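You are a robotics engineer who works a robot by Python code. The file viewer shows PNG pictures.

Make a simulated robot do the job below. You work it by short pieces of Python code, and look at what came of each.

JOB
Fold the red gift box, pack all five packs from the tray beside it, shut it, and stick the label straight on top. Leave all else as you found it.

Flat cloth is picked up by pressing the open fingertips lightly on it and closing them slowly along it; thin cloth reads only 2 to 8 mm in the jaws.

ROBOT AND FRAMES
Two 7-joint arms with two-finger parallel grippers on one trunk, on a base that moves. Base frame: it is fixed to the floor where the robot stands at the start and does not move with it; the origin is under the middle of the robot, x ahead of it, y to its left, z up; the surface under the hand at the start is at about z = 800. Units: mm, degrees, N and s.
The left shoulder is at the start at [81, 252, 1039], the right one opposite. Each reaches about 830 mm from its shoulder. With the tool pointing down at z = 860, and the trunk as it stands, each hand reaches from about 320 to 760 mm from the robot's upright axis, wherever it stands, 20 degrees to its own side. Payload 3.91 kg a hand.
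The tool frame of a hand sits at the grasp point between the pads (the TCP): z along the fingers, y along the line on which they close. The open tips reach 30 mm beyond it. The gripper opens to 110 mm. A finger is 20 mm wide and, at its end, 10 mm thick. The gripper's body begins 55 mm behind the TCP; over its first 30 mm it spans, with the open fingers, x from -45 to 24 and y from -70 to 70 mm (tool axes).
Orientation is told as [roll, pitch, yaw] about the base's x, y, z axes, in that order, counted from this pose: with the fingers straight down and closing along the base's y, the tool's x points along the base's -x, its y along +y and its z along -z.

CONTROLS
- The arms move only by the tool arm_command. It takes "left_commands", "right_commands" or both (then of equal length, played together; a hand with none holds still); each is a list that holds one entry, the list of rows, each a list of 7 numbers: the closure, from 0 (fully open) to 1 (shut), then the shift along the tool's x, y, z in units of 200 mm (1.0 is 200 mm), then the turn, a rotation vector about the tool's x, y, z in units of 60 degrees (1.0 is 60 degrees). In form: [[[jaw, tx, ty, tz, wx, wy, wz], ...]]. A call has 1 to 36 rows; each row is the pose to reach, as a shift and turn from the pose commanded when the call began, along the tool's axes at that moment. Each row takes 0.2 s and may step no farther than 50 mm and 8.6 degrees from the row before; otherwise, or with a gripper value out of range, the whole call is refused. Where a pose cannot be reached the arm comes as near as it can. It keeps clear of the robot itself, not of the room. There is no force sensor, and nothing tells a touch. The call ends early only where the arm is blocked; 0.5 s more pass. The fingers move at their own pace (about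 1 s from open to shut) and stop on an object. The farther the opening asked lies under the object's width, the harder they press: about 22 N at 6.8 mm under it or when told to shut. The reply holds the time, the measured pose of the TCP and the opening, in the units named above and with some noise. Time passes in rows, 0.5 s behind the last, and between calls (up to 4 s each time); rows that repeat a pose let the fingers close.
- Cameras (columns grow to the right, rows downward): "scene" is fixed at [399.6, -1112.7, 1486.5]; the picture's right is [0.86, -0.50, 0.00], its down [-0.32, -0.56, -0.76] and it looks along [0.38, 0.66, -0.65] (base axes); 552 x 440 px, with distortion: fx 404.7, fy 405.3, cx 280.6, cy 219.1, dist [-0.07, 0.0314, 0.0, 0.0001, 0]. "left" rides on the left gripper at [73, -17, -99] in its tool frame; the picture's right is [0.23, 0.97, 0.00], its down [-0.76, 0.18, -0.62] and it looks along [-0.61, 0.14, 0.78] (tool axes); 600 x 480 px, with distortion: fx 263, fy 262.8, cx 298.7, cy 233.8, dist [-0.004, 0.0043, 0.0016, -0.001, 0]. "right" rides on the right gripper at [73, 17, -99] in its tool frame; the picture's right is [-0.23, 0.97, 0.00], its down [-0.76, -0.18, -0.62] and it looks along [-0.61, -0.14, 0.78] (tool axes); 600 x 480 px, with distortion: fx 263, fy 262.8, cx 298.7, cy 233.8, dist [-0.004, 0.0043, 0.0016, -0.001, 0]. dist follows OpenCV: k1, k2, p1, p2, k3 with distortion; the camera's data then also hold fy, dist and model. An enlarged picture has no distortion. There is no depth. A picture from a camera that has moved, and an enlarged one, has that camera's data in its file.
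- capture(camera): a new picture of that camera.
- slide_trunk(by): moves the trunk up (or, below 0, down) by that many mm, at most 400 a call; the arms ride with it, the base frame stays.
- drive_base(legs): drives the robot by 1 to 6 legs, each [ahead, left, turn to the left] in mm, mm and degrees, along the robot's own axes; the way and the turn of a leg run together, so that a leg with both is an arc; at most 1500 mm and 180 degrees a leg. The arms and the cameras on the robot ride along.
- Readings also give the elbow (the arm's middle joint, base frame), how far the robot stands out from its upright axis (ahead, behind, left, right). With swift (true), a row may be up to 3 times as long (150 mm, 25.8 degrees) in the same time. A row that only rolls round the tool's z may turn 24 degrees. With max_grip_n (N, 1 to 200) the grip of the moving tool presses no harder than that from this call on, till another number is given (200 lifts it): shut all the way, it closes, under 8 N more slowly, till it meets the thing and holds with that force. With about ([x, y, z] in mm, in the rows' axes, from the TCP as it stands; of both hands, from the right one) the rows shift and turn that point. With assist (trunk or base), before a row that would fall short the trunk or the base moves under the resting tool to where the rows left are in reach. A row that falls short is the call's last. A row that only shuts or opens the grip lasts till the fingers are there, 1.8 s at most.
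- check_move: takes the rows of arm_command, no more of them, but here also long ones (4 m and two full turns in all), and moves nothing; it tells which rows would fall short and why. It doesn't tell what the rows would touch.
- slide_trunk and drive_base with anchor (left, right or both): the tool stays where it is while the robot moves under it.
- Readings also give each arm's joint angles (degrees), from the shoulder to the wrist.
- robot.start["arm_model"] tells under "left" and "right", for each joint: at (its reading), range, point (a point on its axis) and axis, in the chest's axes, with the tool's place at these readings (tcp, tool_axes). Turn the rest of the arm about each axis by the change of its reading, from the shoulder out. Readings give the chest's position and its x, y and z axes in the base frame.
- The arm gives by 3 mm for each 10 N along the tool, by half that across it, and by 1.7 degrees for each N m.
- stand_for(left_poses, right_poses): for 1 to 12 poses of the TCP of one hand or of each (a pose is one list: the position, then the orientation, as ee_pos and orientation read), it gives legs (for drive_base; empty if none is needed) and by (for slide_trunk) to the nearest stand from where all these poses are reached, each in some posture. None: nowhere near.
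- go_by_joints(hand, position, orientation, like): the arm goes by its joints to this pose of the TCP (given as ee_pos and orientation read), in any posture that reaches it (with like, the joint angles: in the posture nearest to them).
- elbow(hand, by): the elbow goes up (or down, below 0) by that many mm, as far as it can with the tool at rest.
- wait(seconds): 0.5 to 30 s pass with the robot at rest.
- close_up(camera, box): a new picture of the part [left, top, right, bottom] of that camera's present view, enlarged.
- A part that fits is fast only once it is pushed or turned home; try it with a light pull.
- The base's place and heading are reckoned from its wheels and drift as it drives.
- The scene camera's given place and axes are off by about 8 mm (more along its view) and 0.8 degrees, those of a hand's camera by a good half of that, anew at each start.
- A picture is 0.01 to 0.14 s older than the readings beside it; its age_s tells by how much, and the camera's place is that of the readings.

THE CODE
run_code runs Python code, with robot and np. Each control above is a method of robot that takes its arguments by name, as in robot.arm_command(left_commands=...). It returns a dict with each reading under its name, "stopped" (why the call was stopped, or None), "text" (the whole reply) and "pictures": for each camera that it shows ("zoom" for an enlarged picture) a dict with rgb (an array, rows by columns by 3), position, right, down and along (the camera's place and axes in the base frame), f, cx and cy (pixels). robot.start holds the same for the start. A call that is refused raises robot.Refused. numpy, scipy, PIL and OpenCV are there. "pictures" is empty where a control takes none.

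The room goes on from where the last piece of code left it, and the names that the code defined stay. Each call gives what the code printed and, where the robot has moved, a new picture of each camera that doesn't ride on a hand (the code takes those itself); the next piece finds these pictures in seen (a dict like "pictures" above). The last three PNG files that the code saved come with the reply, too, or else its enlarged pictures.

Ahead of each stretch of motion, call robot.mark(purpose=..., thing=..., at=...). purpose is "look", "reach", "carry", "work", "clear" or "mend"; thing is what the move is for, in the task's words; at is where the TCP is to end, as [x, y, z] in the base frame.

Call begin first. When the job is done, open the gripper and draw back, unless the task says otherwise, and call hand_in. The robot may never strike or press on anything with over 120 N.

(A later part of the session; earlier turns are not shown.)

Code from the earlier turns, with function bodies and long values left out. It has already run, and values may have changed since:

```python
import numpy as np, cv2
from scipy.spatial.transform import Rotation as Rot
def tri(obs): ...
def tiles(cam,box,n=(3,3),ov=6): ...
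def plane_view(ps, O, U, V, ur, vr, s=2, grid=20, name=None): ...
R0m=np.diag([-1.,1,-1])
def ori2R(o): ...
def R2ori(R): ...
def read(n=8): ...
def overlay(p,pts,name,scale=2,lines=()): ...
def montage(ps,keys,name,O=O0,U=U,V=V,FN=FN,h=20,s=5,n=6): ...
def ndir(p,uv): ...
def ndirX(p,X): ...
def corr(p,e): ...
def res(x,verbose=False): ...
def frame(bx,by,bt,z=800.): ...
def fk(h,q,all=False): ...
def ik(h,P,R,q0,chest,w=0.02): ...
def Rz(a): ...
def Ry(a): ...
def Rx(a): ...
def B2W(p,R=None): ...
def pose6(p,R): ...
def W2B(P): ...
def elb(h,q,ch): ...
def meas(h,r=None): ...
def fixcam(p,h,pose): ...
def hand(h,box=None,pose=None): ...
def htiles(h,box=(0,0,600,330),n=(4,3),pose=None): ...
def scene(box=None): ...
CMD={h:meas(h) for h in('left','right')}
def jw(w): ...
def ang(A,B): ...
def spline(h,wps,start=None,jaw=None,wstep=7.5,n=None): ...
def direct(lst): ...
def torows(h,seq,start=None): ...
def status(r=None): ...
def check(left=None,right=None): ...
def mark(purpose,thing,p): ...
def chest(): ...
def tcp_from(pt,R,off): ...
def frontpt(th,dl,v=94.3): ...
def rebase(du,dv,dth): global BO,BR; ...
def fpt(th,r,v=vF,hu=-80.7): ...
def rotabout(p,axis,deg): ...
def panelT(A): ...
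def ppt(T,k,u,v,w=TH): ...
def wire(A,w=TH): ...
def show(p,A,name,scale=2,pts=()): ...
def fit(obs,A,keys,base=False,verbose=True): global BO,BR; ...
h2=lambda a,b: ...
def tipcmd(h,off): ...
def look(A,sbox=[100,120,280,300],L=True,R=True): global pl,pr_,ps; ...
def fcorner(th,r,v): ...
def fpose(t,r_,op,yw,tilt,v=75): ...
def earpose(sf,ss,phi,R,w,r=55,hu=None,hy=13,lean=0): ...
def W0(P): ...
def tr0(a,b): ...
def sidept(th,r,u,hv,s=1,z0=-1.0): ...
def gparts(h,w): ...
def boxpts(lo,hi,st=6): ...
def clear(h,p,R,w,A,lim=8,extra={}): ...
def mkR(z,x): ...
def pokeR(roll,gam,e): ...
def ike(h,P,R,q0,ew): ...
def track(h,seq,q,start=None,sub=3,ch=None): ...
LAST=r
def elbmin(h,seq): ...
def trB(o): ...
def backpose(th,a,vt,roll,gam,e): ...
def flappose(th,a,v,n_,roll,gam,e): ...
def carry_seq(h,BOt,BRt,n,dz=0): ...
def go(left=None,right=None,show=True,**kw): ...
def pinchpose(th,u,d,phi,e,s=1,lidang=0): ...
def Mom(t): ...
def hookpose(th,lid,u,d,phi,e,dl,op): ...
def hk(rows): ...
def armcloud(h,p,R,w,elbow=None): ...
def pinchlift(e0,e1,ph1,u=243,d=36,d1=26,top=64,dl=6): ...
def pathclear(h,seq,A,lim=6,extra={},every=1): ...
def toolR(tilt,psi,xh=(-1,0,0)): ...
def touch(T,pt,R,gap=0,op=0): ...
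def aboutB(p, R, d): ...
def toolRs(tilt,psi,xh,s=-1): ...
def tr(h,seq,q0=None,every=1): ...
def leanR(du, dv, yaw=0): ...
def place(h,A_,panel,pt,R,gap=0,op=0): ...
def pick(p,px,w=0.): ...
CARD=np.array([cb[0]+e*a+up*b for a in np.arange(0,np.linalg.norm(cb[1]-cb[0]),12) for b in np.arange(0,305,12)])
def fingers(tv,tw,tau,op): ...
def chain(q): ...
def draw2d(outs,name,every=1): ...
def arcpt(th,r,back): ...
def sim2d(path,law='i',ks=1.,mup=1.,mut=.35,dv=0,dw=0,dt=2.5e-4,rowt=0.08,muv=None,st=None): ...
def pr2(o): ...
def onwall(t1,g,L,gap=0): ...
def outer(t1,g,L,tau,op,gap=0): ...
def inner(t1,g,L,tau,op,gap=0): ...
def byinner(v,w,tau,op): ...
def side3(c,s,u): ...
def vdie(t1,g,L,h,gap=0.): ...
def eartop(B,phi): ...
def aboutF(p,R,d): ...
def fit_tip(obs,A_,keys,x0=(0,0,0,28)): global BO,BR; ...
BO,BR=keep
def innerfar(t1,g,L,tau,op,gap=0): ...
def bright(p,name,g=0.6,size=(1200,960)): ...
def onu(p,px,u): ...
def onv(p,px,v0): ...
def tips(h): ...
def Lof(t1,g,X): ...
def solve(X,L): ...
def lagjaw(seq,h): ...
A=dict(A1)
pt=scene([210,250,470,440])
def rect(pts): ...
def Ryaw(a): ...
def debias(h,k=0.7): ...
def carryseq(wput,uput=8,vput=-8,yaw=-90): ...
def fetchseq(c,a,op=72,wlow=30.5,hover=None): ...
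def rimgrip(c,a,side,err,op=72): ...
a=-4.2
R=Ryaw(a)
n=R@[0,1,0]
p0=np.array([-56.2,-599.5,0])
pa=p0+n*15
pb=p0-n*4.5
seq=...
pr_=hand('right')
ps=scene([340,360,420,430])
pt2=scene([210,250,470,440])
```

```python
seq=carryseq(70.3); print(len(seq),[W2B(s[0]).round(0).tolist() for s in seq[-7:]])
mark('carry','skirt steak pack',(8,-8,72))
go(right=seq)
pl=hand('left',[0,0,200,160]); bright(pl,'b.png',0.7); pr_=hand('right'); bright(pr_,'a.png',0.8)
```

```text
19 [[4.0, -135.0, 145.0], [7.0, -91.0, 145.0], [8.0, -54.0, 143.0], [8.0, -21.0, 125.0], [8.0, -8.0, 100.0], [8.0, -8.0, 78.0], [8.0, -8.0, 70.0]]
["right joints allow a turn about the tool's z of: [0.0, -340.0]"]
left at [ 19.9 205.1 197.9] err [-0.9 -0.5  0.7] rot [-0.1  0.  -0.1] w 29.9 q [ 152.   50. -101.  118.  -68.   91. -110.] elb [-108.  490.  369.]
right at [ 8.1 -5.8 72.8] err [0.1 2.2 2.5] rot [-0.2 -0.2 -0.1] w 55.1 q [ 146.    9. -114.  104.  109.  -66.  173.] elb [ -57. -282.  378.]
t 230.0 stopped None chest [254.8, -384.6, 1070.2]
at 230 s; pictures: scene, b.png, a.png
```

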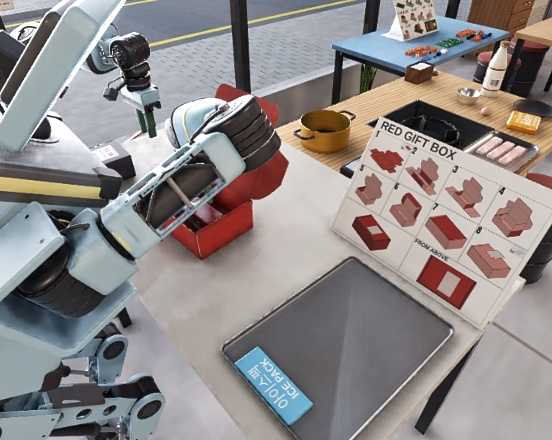

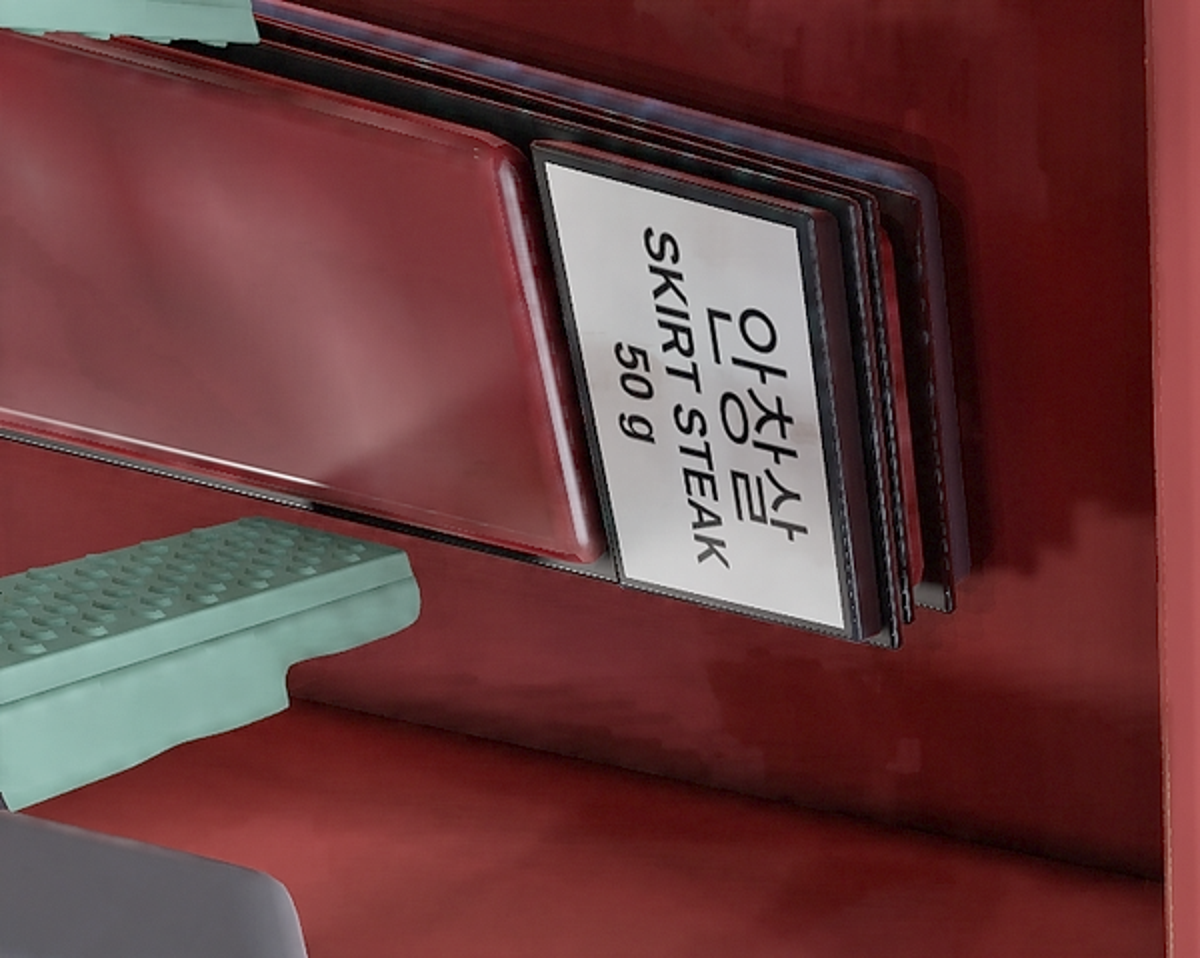

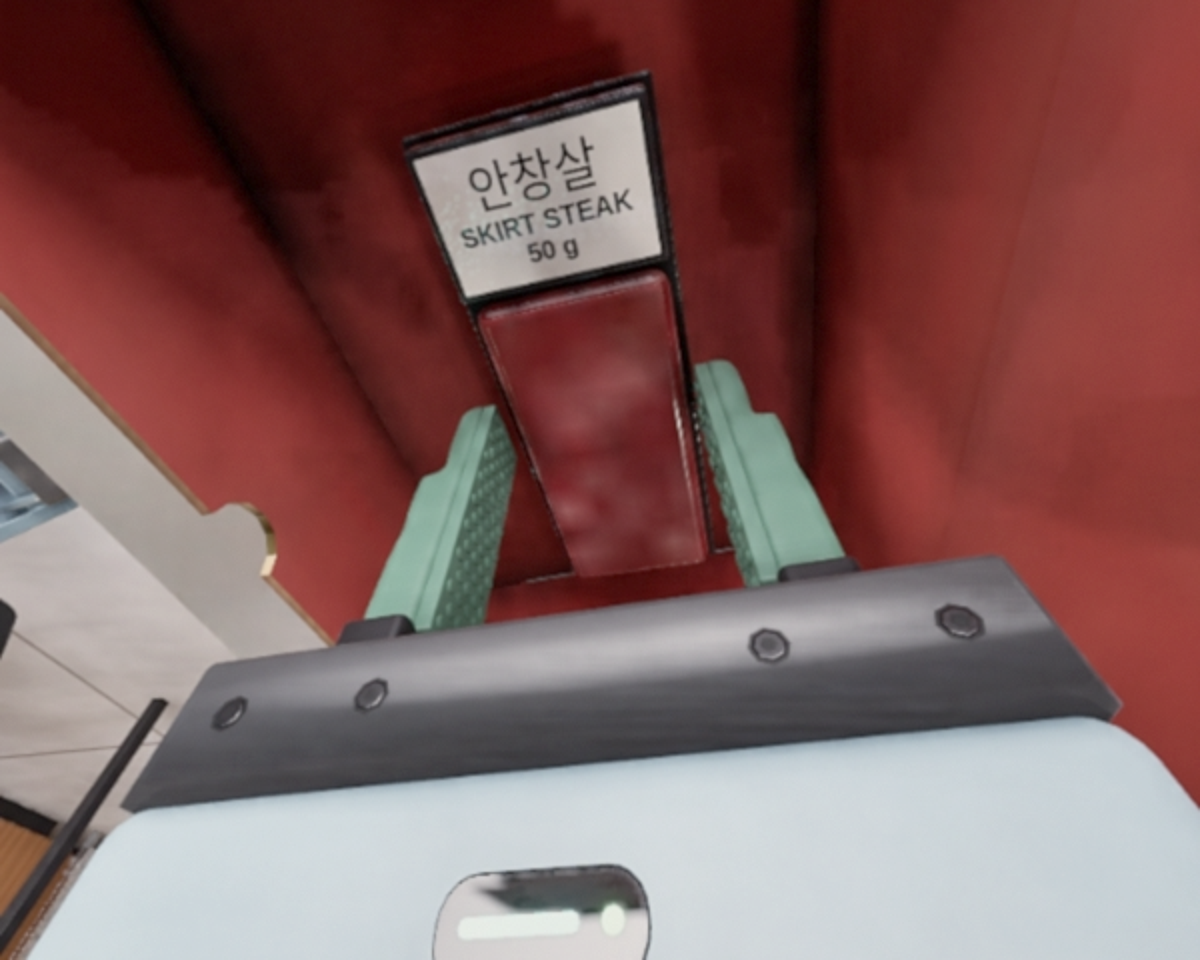

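```python
c=(-183,-467); a=85.2-180
s0,s1=fetchseq(c,a,op=64,hover=58); print(len(s1)); elbmin('right',s1)
mark('reach','ice pack (second)',(c[0],c[1],58))
go(right=s0+s1)
pr_=hand('right'); bright(pr_,'a.png',0.9)
z1=hand('right',[160,30,380,300]); bright(z1,'b.png',0.9)
ps=scene([130,140,270,270]); show(ps,A,'c.png')
```

```text
14
elbow min w 156.0 end [-469. -538.  156.] q min [ 147.   10. -126.  105.   82. -108.  115.] max [ 170.  118. -112.  142.  113.  -67.  172.]
["right joints allow a turn about the tool's z of: [50.0, -280.0]"]
left at [ 20.  205.2 197.8] err [-0.9 -0.4  0.6] rot [-0.2  0.  -0.1] w 29.9 q [ 152.   50. -101.  119.  -68.   91. -110.] elb [-108.  490.  369.]
right at [-183.9 -467.5   61.9] err [-0.9 -0.5  3.9] rot [ 0.1 -0.1  0.3] w 64.1 q [ 141.  113. -106.  137.   86.  -96.  115.] elb [-481. -550.  216.]
t 233.7 stopped None chest [254.8, -384.6, 1070.7]
at 234 s; pictures: scene, a.png, b.png, c.png
```

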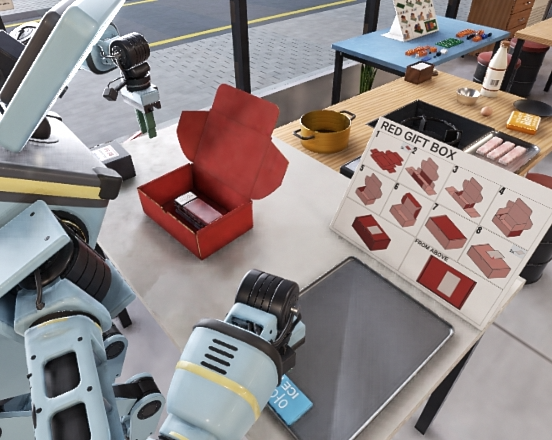

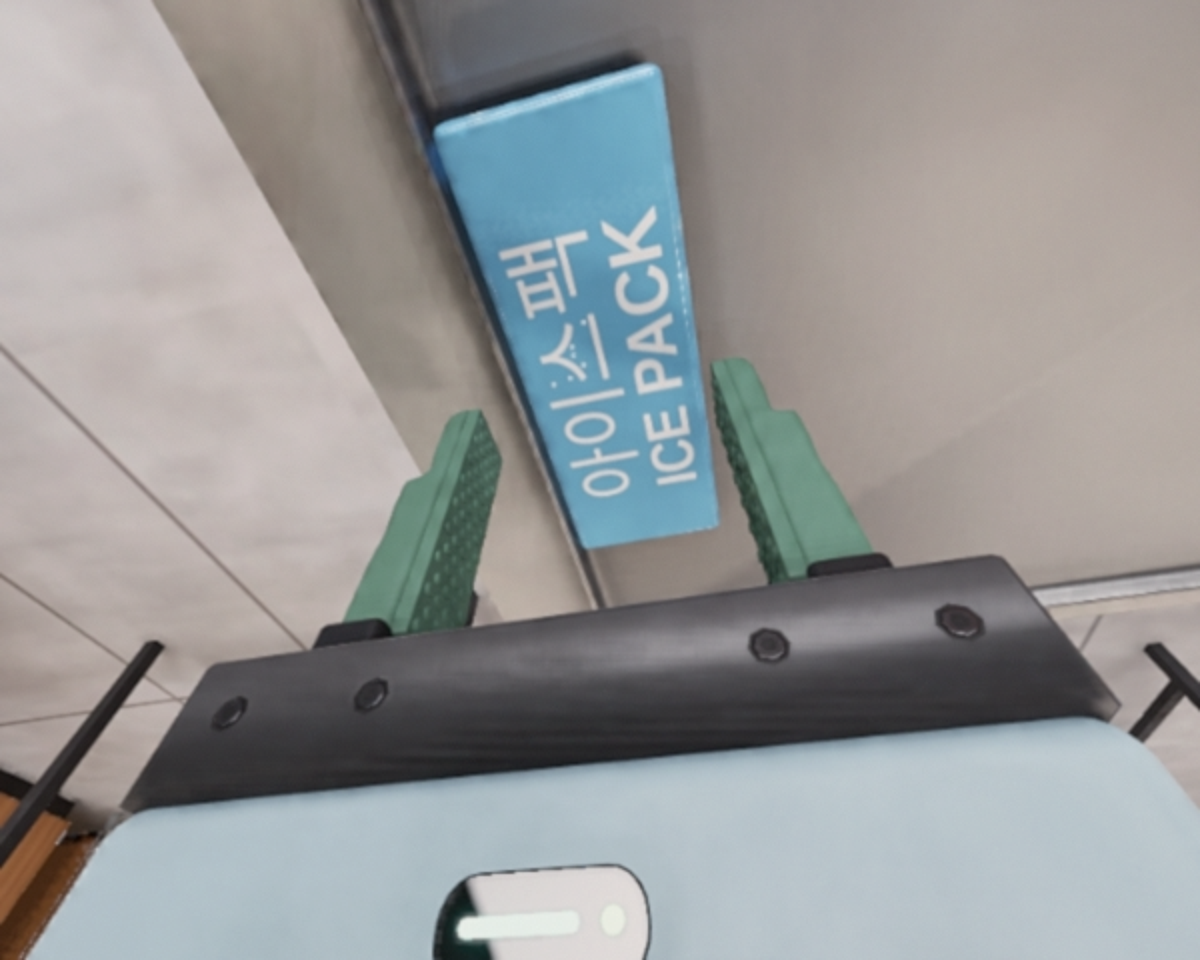

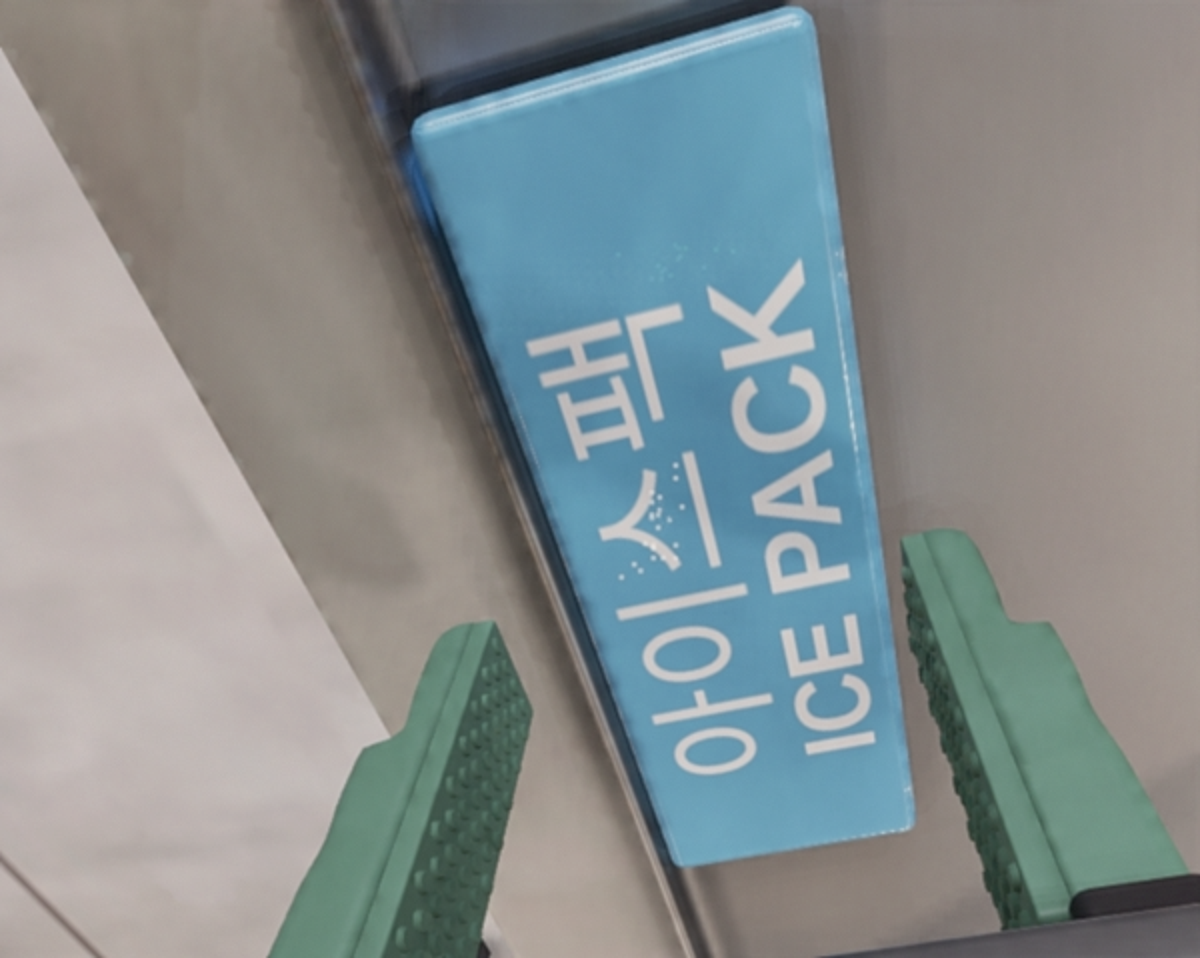

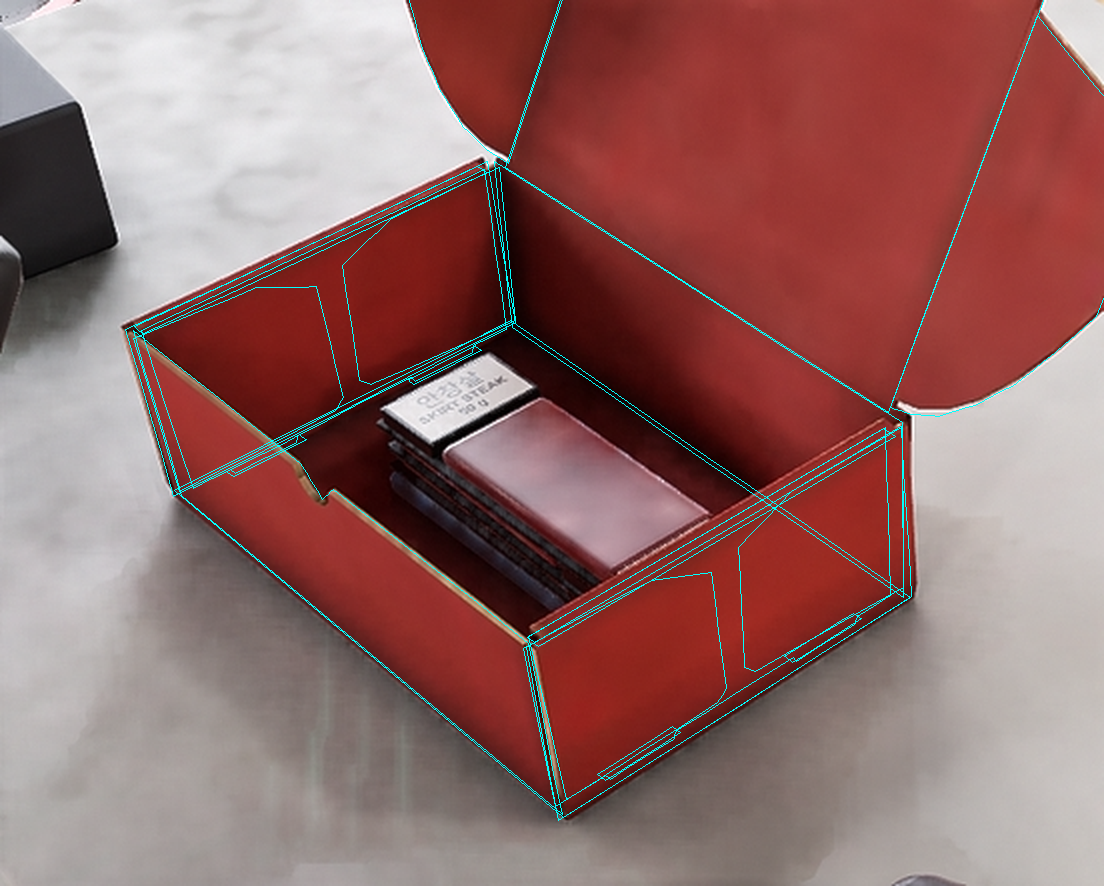

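```python
r1=rect([pick(z1,h2(*q),11.5) for q in [(408,124),(812,8),(916,829),(676,869)]]); print(r1)
c=np.array([r1[0][0],r1[0][1],0]); a=r1[3]-180; R=Ryaw(a); n=R@[0,1,0]; print(n.round(2))
e=np.array([-0.9,-0.5,3.4])
seq=direct([(c+n*2.2+[0,0,49]-e,R,jw(64)),(c+n*2.2+[0,0,42]-e,R,jw(64)),(c+n*2.2+[0,0,40.5]-e,R,jw(64)),(c+[0,0,40.5]-e,R,jw(57)),(c+[0,0,40.5]-e,R,jw(48))])
mark('reach','ice pack (second)',(c[0],c[1],42))
go(right=seq)
pr_=hand('right'); bright(pr_,'a.png',0.9)
```

```text
(array([-180.2, -467.3]), 150.9, 55.8, 85.8)
[ 1.   -0.07  0.  ]
["right joints allow a turn about the tool's z of: [50.0, -280.0]"]
left at [ 19.7 205.6 197.7] err [-1.2 -0.   0.5] rot [-0.2  0.  -0.1] w 29.9 q [ 152.   50. -101.  118.  -68.   92. -110.] elb [-109.  486.  367.]
right at [-179.4 -466.9   44.6] err [-0.1 -0.1  7.5] rot [-0.1  0.2  0.5] w 49.8 q [ 139.  111. -107.  136.   85.  -94.  115.] elb [-476. -553.  219.]
t 235.0 stopped None chest [255.1, -384.5, 1064.4]
at 235 s; pictures: scene, a.png
```

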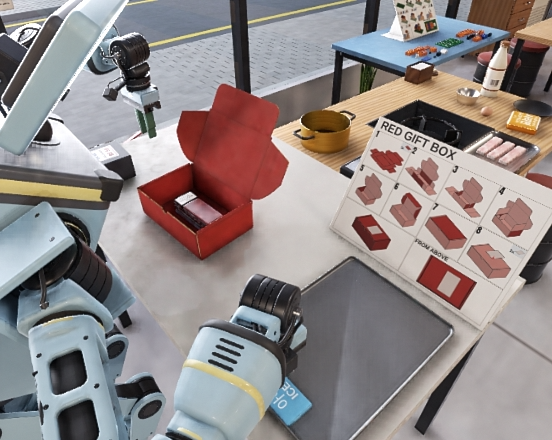

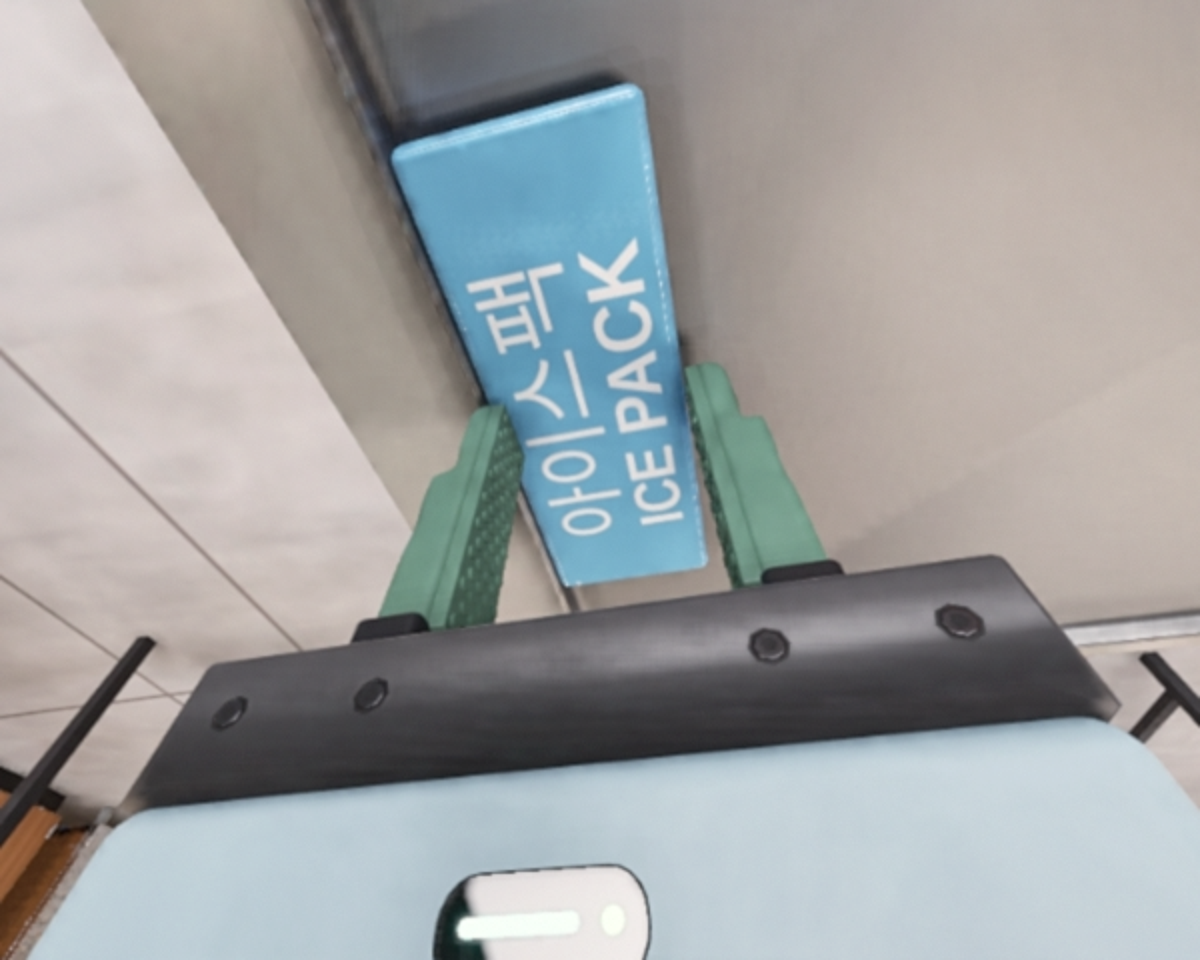

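```python
pA=pr_; tA=scene([210,320,330,440])
P=W2B(CMD['right'][0]); print(P)
seq=direct([(P+[0,0,1.8],R,jw(48)),(P+n*5+[0,0,1.8],R,jw(48)),(P+n*10+[0,0,1.8],R,jw(48))])
mark('mend','ice pack (second): slide it off the rim',P+n*10+[0,0,7])
go(right=seq)
pr_=hand('right'); bright(pr_,'a.png',0.9)
tB=scene([210,320,330,440]); bright(tA,'b.png',1); bright(tB,'c.png',1)
```

```text
[-179.3 -466.8   37.1]
["right joints allow a turn about the tool's z of: [50.0, -280.0]"]
left at [ 20.  205.5 197.7] err [-0.8 -0.1  0.5] rot [-0.2  0.  -0.1] w 29.9 q [ 152.   50. -101.  118.  -68.   92. -110.] elb [-109.  488.  368.]
right at [-169.5 -466.    43.9] err [-0.1  1.5  5. ] rot [-0.1  0.3  0.5] w 48.3 q [ 139.  110. -107.  135.   85.  -93.  116.] elb [-464. -554.  223.]
t 235.9 stopped None chest [255.5, -384.6, 1064.4]
at 236 s; pictures: scene, a.png, b.png, c.png
```

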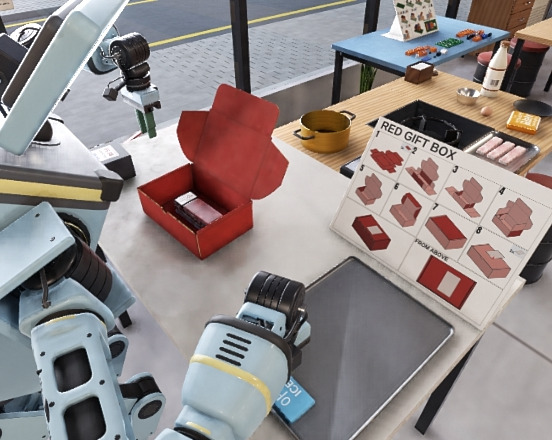

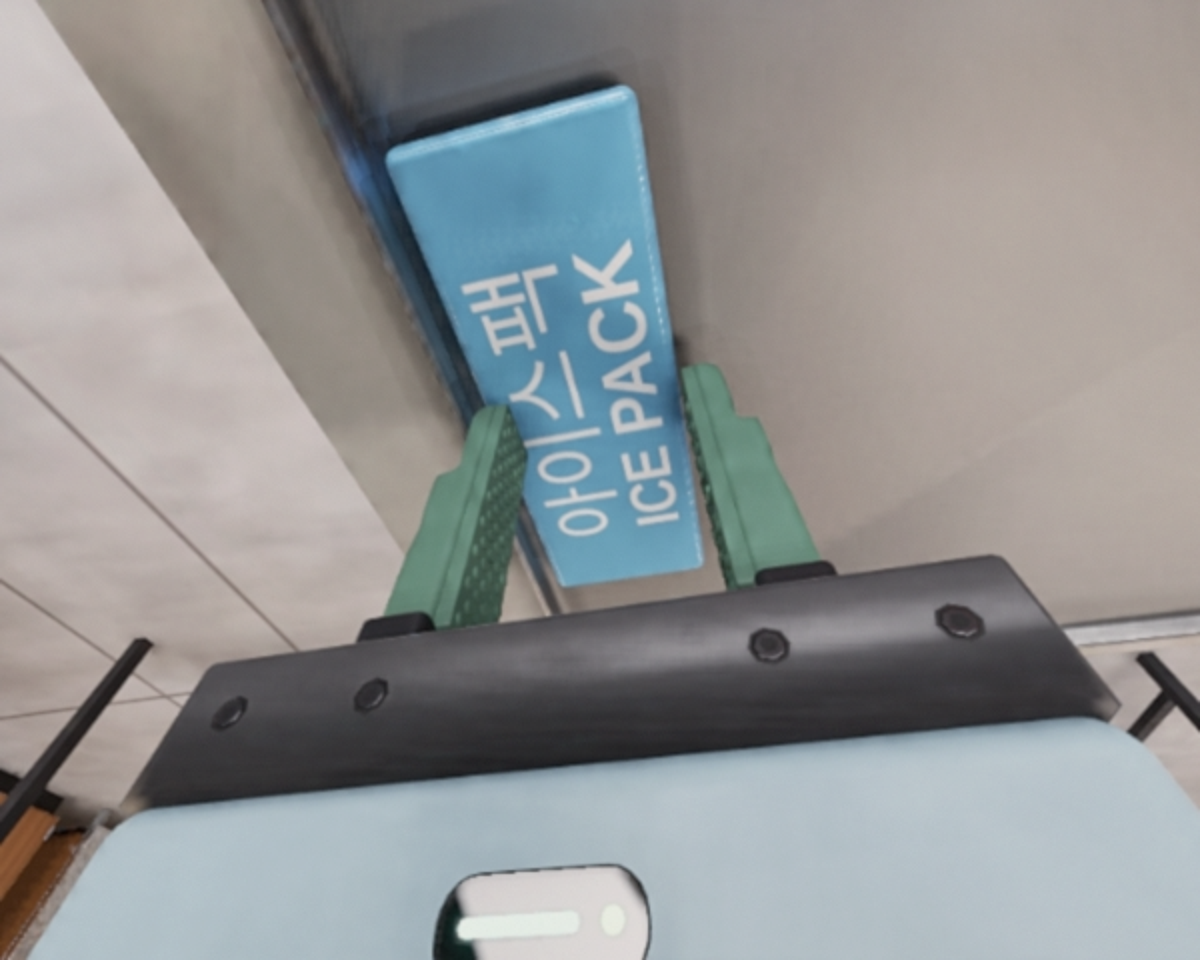

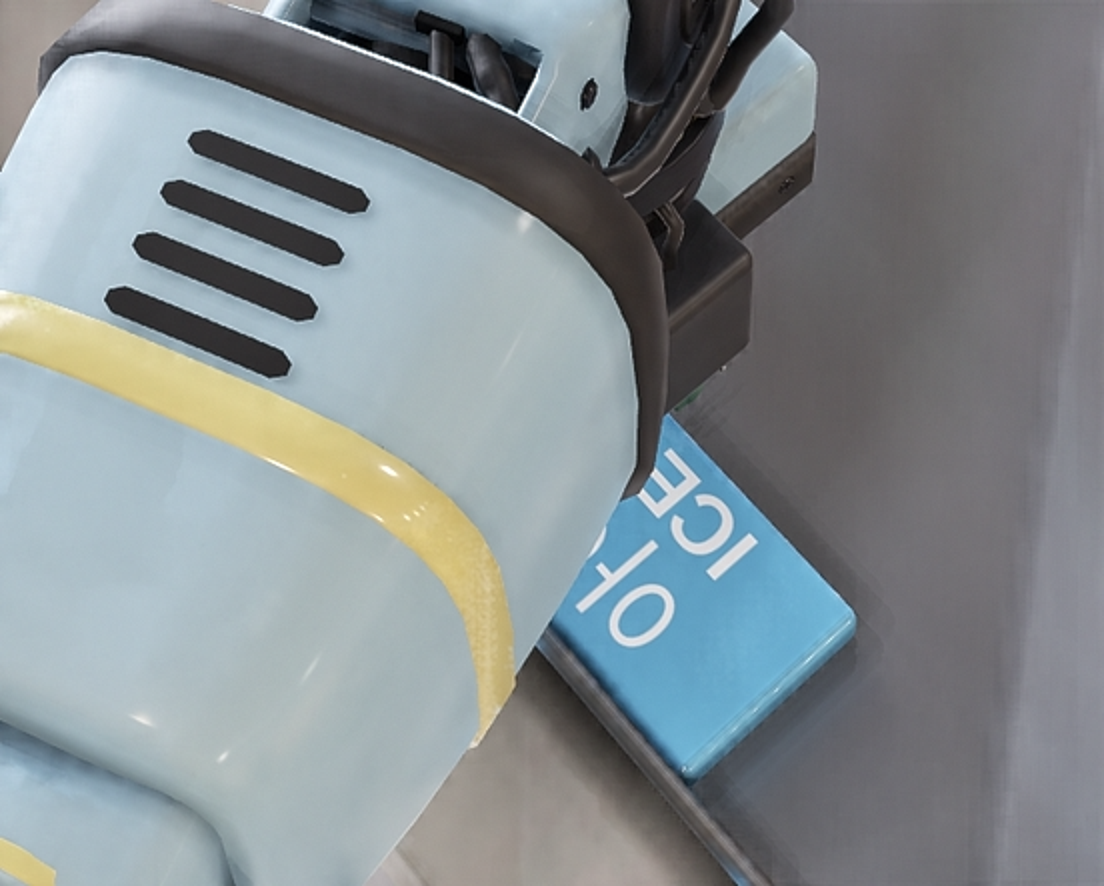

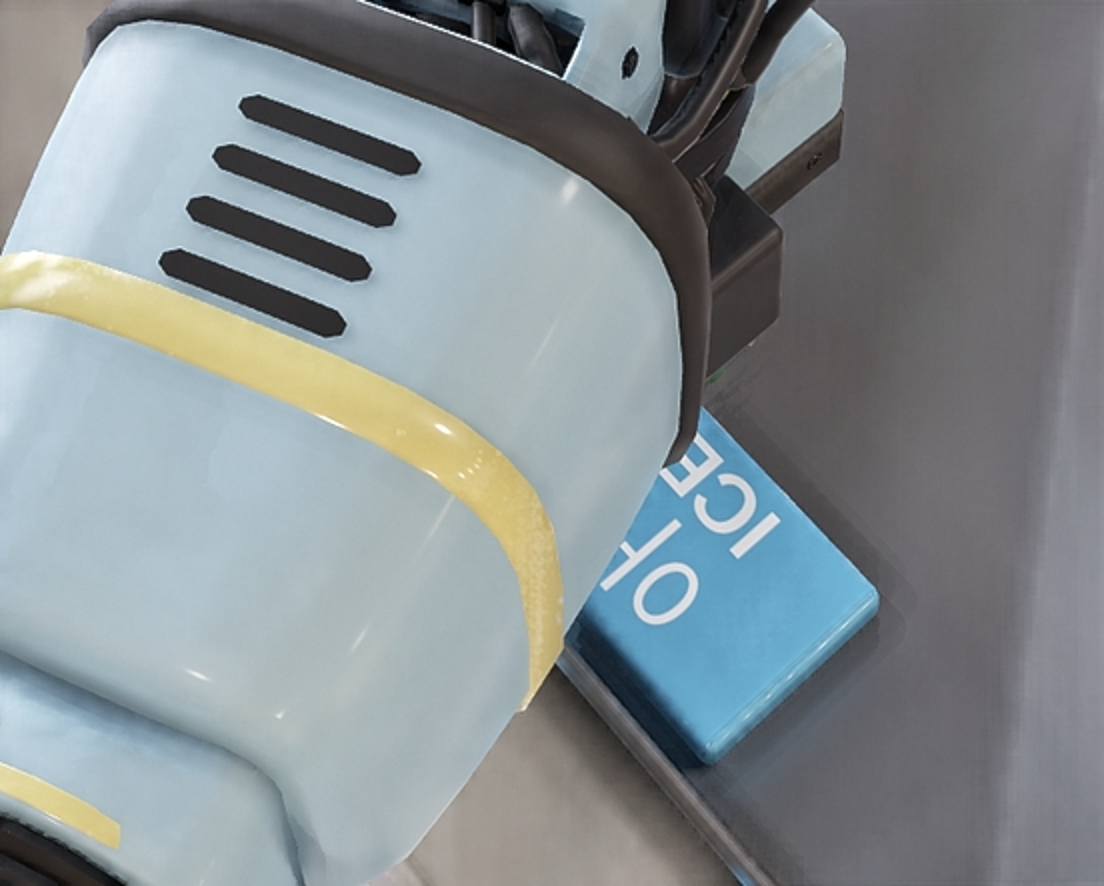

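```python
P=W2B(CMD['right'][0]); q=P+n*16; g=q-n*5.5; g[2]=0
seq=direct([(P+n*8,R,jw(48)),(q,R,jw(48)),(q+[0,0,5],R,jw(48)),(g+[0,0,45],R,jw(48)),(g+[0,0,45],R,jw(68)),(g+[0,0,36],R,jw(68)),(g+[0,0,30.5],R,jw(68)),(g+[0,0,30.5],R,jw(68)),(g+[0,0,30.5],R,jw(49))])
mark('mend','ice pack (second): slide it off the rim and grip it',g+[0,0,34])
go(right=seq)
pr_=hand('right'); bright(pr_,'a.png',0.9)
```

```text
["right joints allow a turn about the tool's z of: [50.0, -290.0]"]
left at [ 19.7 205.7 197.8] err [-1.1  0.1  0.6] rot [-0.2  0.  -0.1] w 29.9 q [ 152.   50. -101.  118.  -68.   92. -110.] elb [-110.  485.  366.]
right at [-157.  -466.8   33.4] err [1.8 1.5 2.9] rot [-0.  -0.1 -0.1] w 55.6 q [ 137.  107. -108.  133.   84.  -90.  117.] elb [-450. -559.  229.]
t 238.4 stopped None chest [255.1, -384.4, 1064.4]
at 238 s; pictures: scene, a.png
```

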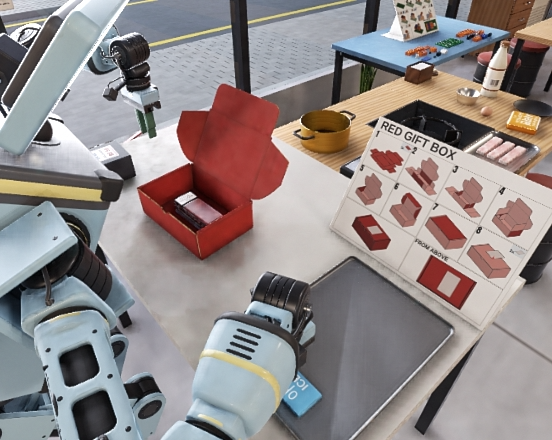

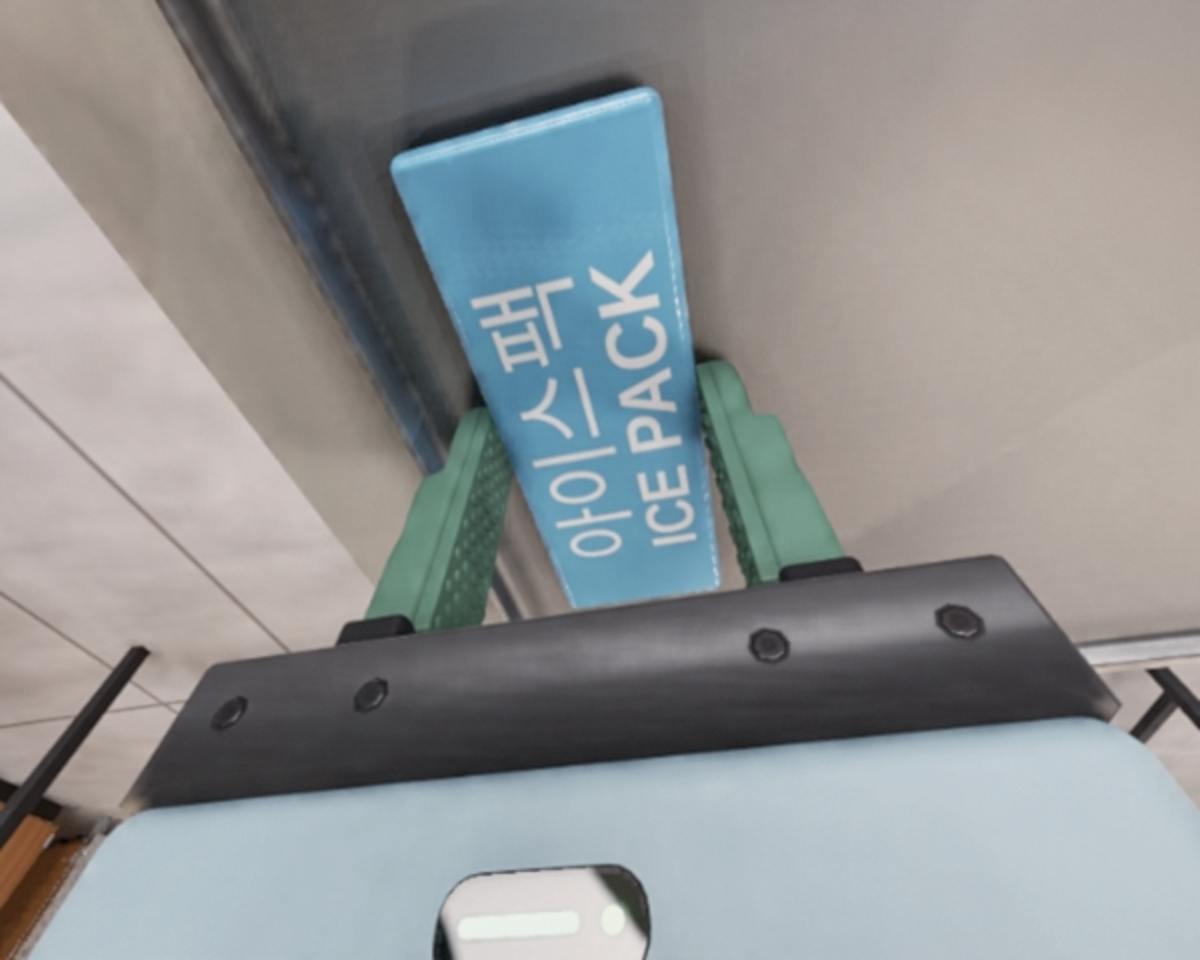

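```python
seq=carryseq(71.3); print(len(seq)); 
mark('carry','ice pack (second)',(8,-8,73.5))
go(right=seq)
pl=hand('left',[0,0,200,160]); bright(pl,'b.png',0.7); pr_=hand('right'); show(pr_,A,'a.png')
```

```text
17
["right joints allow a turn about the tool's z of: [0.0, -340.0]"]
left at [ 19.8 205.1 197.7] err [-1.  -0.5  0.5] rot [-0.1  0.  -0.1] w 29.9 q [ 152.   50. -101.  118.  -68.   91. -110.] elb [-108.  489.  367.]
right at [ 7.6 -8.8 72.6] err [-0.4 -0.8  1.3] rot [-0.1 -0.2  0.2] w 55.3 q [ 146.   10. -114.  105.  108.  -67.  173.] elb [ -56. -288.  376.]
t 242.3 stopped None chest [255.9, -384.5, 1067.7]
at 242 s; pictures: scene, b.png, a.png
```

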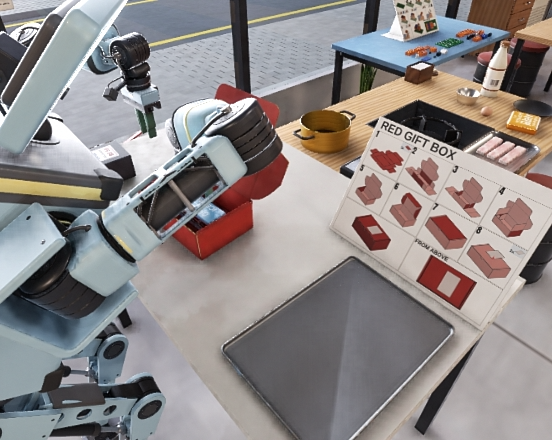

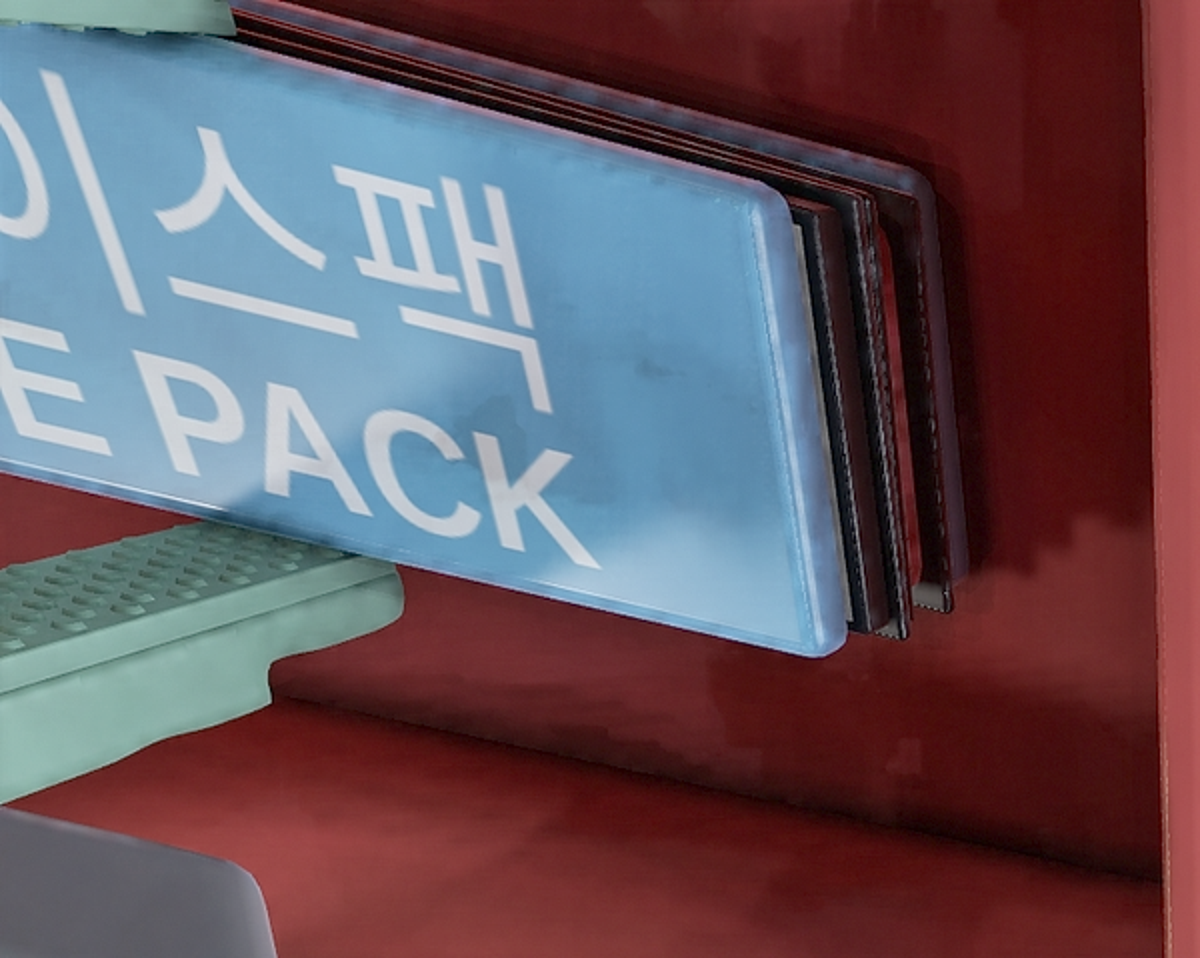

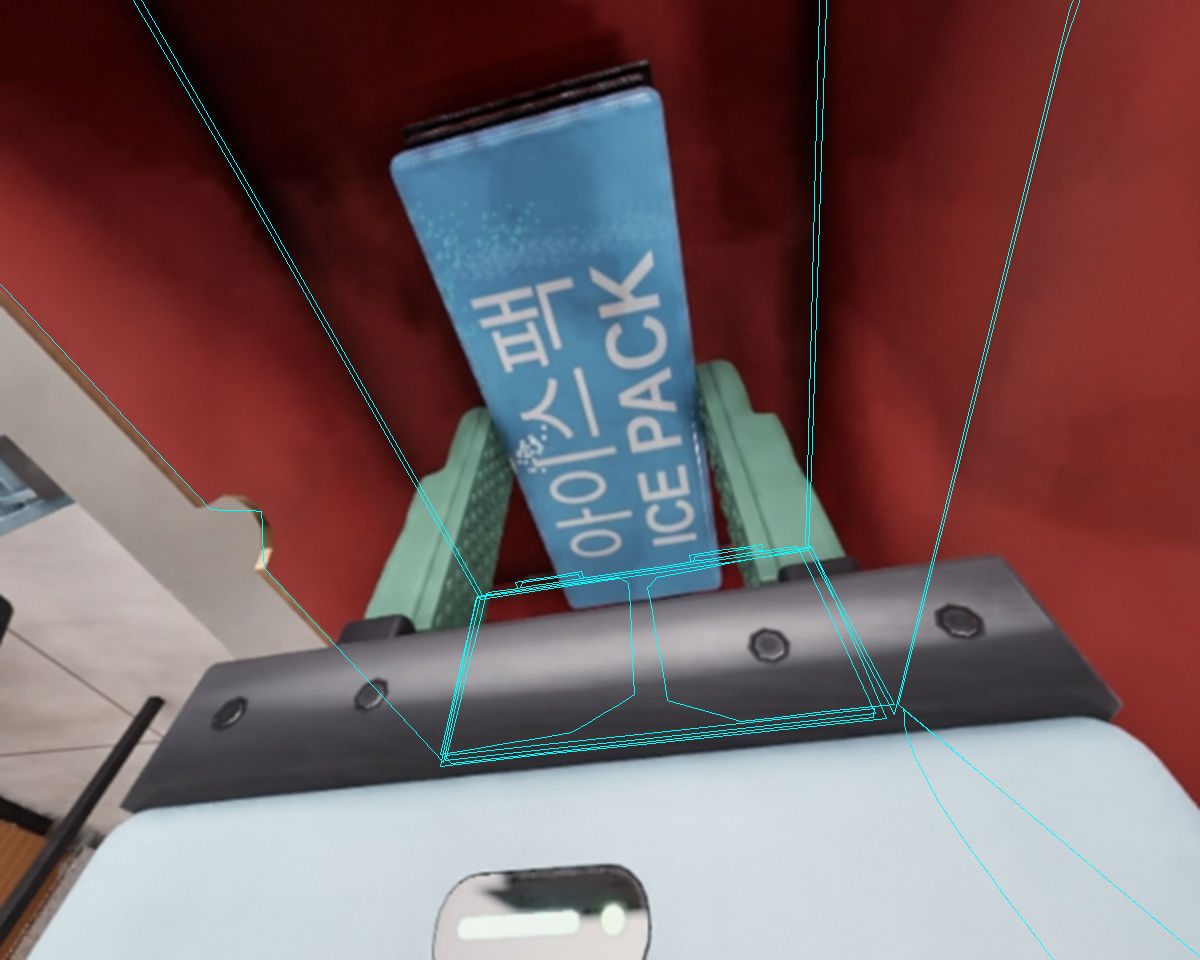

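```python
A.update(B=86.3,lid=-27.8,fL=33,fR=0,tuck=0)
def Ad(dl,fl=None,fr=None,g=0):
    A_=dict(A); A_['lid']=90+dl-A['B']-0 if False else (90+dl)-A['B']; 
    if fl is not None: A_['fL']=fl
    if fr is not None: A_['fR']=fr
    A_['tuck']=g; return A_
print(A['B']+A['lid']-90)
def flapgrip(sd,A_,s,d,psi,back=0,flip=1):
    T=panelT(A_)['fL' if sd>0 else 'fR']; sh=T[:3,0]; dh=sd*T[:3,1]; ps_=np.radians(psi)
    z=-(np.cos(ps_)*sh+np.sin(ps_)*dh); x=flip*(np.cos(ps_)*dh-np.sin(ps_)*sh); R=np.c_[x,np.cross(z,x),z]
    return (T@[163+s,sd*(117.6+d),1.2,1])[:3]-back*z,R
d0=A['B']+A['lid']-90
def stages(sd,s,d,psi,dend=30):
    f0=33 if sd>0 else 0
    return [(Ad(dl,f,f),)+flapgrip(sd,Ad(dl,f,f),s,d,psi) for dl,f in [(d0,f0),(d0+7,f0+(91-f0)*.33),(d0+15,f0+(91-f0)*.66),(-6,91),(12,91),(dend,91)]]
for h,sd,s,d,psi in [('left',1,95,55,35),('left',1,105,52,20),('right',-1,115,48,10),('right',-1,105,52,25)]:
    q=np.array(LAST[h+'_joint angles']); print(h,s,d,psi)
    if h=='right': q=np.array([130,40,-100,100,90,-80,0.])
    for A_,p,R in stages(sd,s,d,psi):
        P,Rw=B2W(p,R); q,e1,e2=ike(h,P,Rw,q,360); cp,cR=chest(); el=W2B(cp+cR@fk(h,q,True)[2][3])
        cl={k:v for k,v in clear(h,p,R,3,A_,8,{'card':(CARD-BO)@BR}).items() if not k.endswith(('/fL','/fR'))}
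        print('  ',p.round(0),R[:,2].round(2),q.round(0),round(e1,1),round(e2,1),'elb',el.round(0),cl)
```

```text
-31.5
left 95 55 35
   [111. 164. 179.] [-0.16 -0.48 -0.86] [ 114.   44.  -62.   94.  -70.   94. -171.] 0.3 0.2 elb [-61. 460. 231.] {}
   [ 87. 151. 187.] [ 0.07 -0.35 -0.93] [ 149.   48. -105.  109.  -66.   69. -152.] 0.0 0.0 elb [-94. 478. 359.] {}
   [ 64. 135. 188.] [ 0.29 -0.18 -0.94] [ 147.   45.  -98.  121.  -85.   75. -117.] 0.0 0.0 elb [-84. 465. 360.] {}
   [ 42. 117. 183.] [ 0.48  0.01 -0.87] [ 144.   37.  -94.  129. -100.   89.  -84.] 0.0 0.0 elb [-55. 423. 360.] {}
   [ 13. 117. 164.] [ 0.73  0.01 -0.68] [ 144.   33. -101.  143. -121.   96.  -65.] 1.0 0.3 elb [-45. 405. 360.] {}
   [ -8. 117. 137.] [ 0.91  0.01 -0.42] [ 143.   15. -115.  143. -135.  113.  -44.] 23.7 7.3 elb [-15. 305. 359.] {}
left 105 52 20
   [117. 161. 187.] [-0.33 -0.29 -0.9 ] [ 113.   32.  -56.   82.  -74.  114. -171.] 0.5 0.3 elb [-28. 402. 225.] {}
   [ 93. 150. 195.] [-0.14 -0.21 -0.97] [ 146.   40. -101.   96.  -59.   86. -157.] 0.0 0.0 elb [-63. 437. 359.] {}
   [ 69. 134. 197.] [ 0.04 -0.11 -0.99] [ 145.   40.  -96.  108.  -71.   86. -126.] 0.0 0.0 elb [-63. 437. 360.] {}
   [ 46. 117. 192.] [ 0.24  0.01 -0.97] [144.  36. -92. 118. -84.  90. -94.] 0.0 0.0 elb [-53. 419. 360.] {}
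   [ 14. 117. 174.] [ 0.53  0.01 -0.85] [ 144.   37.  -94.  136. -103.   91.  -76.] 0.0 0.0 elb [-54. 422. 360.] {}
   [-11. 117. 147.] [ 0.77  0.01 -0.64] [ 143.   27. -103.  143. -120.  101.  -58.] 14.6 4.8 elb [-31. 371. 360.] {}
right 115 48 10
   [ 147. -166.  181.] [-0.51  0.17 -0.84] [ 143.    9. -128.   44.  151. -108.  -63.] 0.0 0.0 elb [ -50. -290.  358.] {}
   [ 113. -159.  197.] [-0.33  0.15 -0.93] [ 143.   24. -104.   72.  129.  -99.  -15.] 0.0 0.0 elb [ -75. -369.  361.] {}
   [  80. -142.  205.] [-0.14  0.09 -0.99] [143.  30. -96.  90. 117. -94.  28.] 0.0 0.0 elb [ -89. -396.  360.] {}
   [  51. -117.  202.] [ 0.07 -0.   -1.  ] [143.  30. -91. 104. 105. -93.  72.] 0.0 0.0 elb [ -88. -396.  360.] {}
   [  16. -117.  185.] [ 0.37 -0.   -0.93] [144.  35. -92. 125.  88. -87.  88.] 0.0 0.0 elb [-104. -421.  360.] {}
   [ -12. -117.  158.] [ 0.64 -0.   -0.77] [144.  34. -99. 142.  65. -88. 107.] 0.0 0.0 elb [-102. -418.  360.] {}
right 105 52 25
   [ 142. -170.  172.] [-0.47  0.42 -0.77] [ 144.   18. -128.   53.  160.  -98.  -62.] 0.0 0.0 elb [ -62. -338.  358.] {}
   [ 107. -163.  189.] [-0.18  0.37 -0.91] [ 145.   34. -107.   84.  132.  -82.  -15.] 0.0 0.0 elb [-104. -420.  361.] {}
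   [  73. -144.  196.] [ 0.09  0.21 -0.97] [145.  38. -98. 104. 110. -79.  33.] 0.0 0.0 elb [-118. -438.  360.] {}
   [  46. -117.  192.] [ 0.33 -0.01 -0.95] [143.  33. -92. 117.  91. -87.  81.] 0.0 0.0 elb [ -99. -412.  360.] {}
   [  14. -117.  174.] [ 0.6  -0.01 -0.8 ] [144.  35. -96. 135.  70. -87.  99.] 0.0 0.0 elb [-105. -422.  360.] {}
   [ -11. -117.  147.] [ 0.82 -0.01 -0.57] [ 143.   27. -106.  143.   50.  -96.  117.] 14.8 4.3 elb [ -81. -383.  359.] {}
at 242 s; pictures: none, as the robot has not moved
```

```python
def rpy(Rw): 
    return [float(x) for x in Rot.from_matrix(Rw@R0m.T).as_euler('xyz',degrees=True)]
print(rpy(meas('right')[1]),LAST['right_orientation'])
def P6(p,R):
    P,Rw=B2W(p,R); return [float(x) for x in P]+rpy(Rw)
for (sl_p,sr_p,de) in [((95,55,35),(105,52,30),28),((100,54,28),(110,50,20),28)]:
    r=robot.stand_for(left_poses=[P6(p,R) for _,p,R in stages(1,*sl_p,dend=de)],right_poses=[P6(p,R) for _,p,R in stages(-1,*sr_p,dend=de)]); print(r['text'])
print(robot.start['chest position'],robot.start['chest axes'],robot.start['trunk travel left (down, up)'],LAST['trunk travel left (down, up)'],LAST['chest axes'])
```

```text
[0.2000000000000003, -0.1000000000000065, -74.4] [0.2, -0.1, -74.4]
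legs: [[0.0, -150.0, 0.0], [0.0, 0.0, 15.0]]
by: 100.0
legs: [[0.0, -150.0, 0.0], [0.0, 0.0, 15.0]]
by: 100.0
[64.0, 0.5, 1049.6] [[0.8328, 0.0, -0.5536], [0.0, 1.0, 0.0], [0.5536, 0.0, 0.8328]] [-300.0, 214.0] [-317.0, 198.0] [[0.8254, 0.169, -0.5386], [-0.2006, 0.9797, 0.0], [0.5277, 0.1081, 0.8425]]
at 242 s; pictures: scene
```

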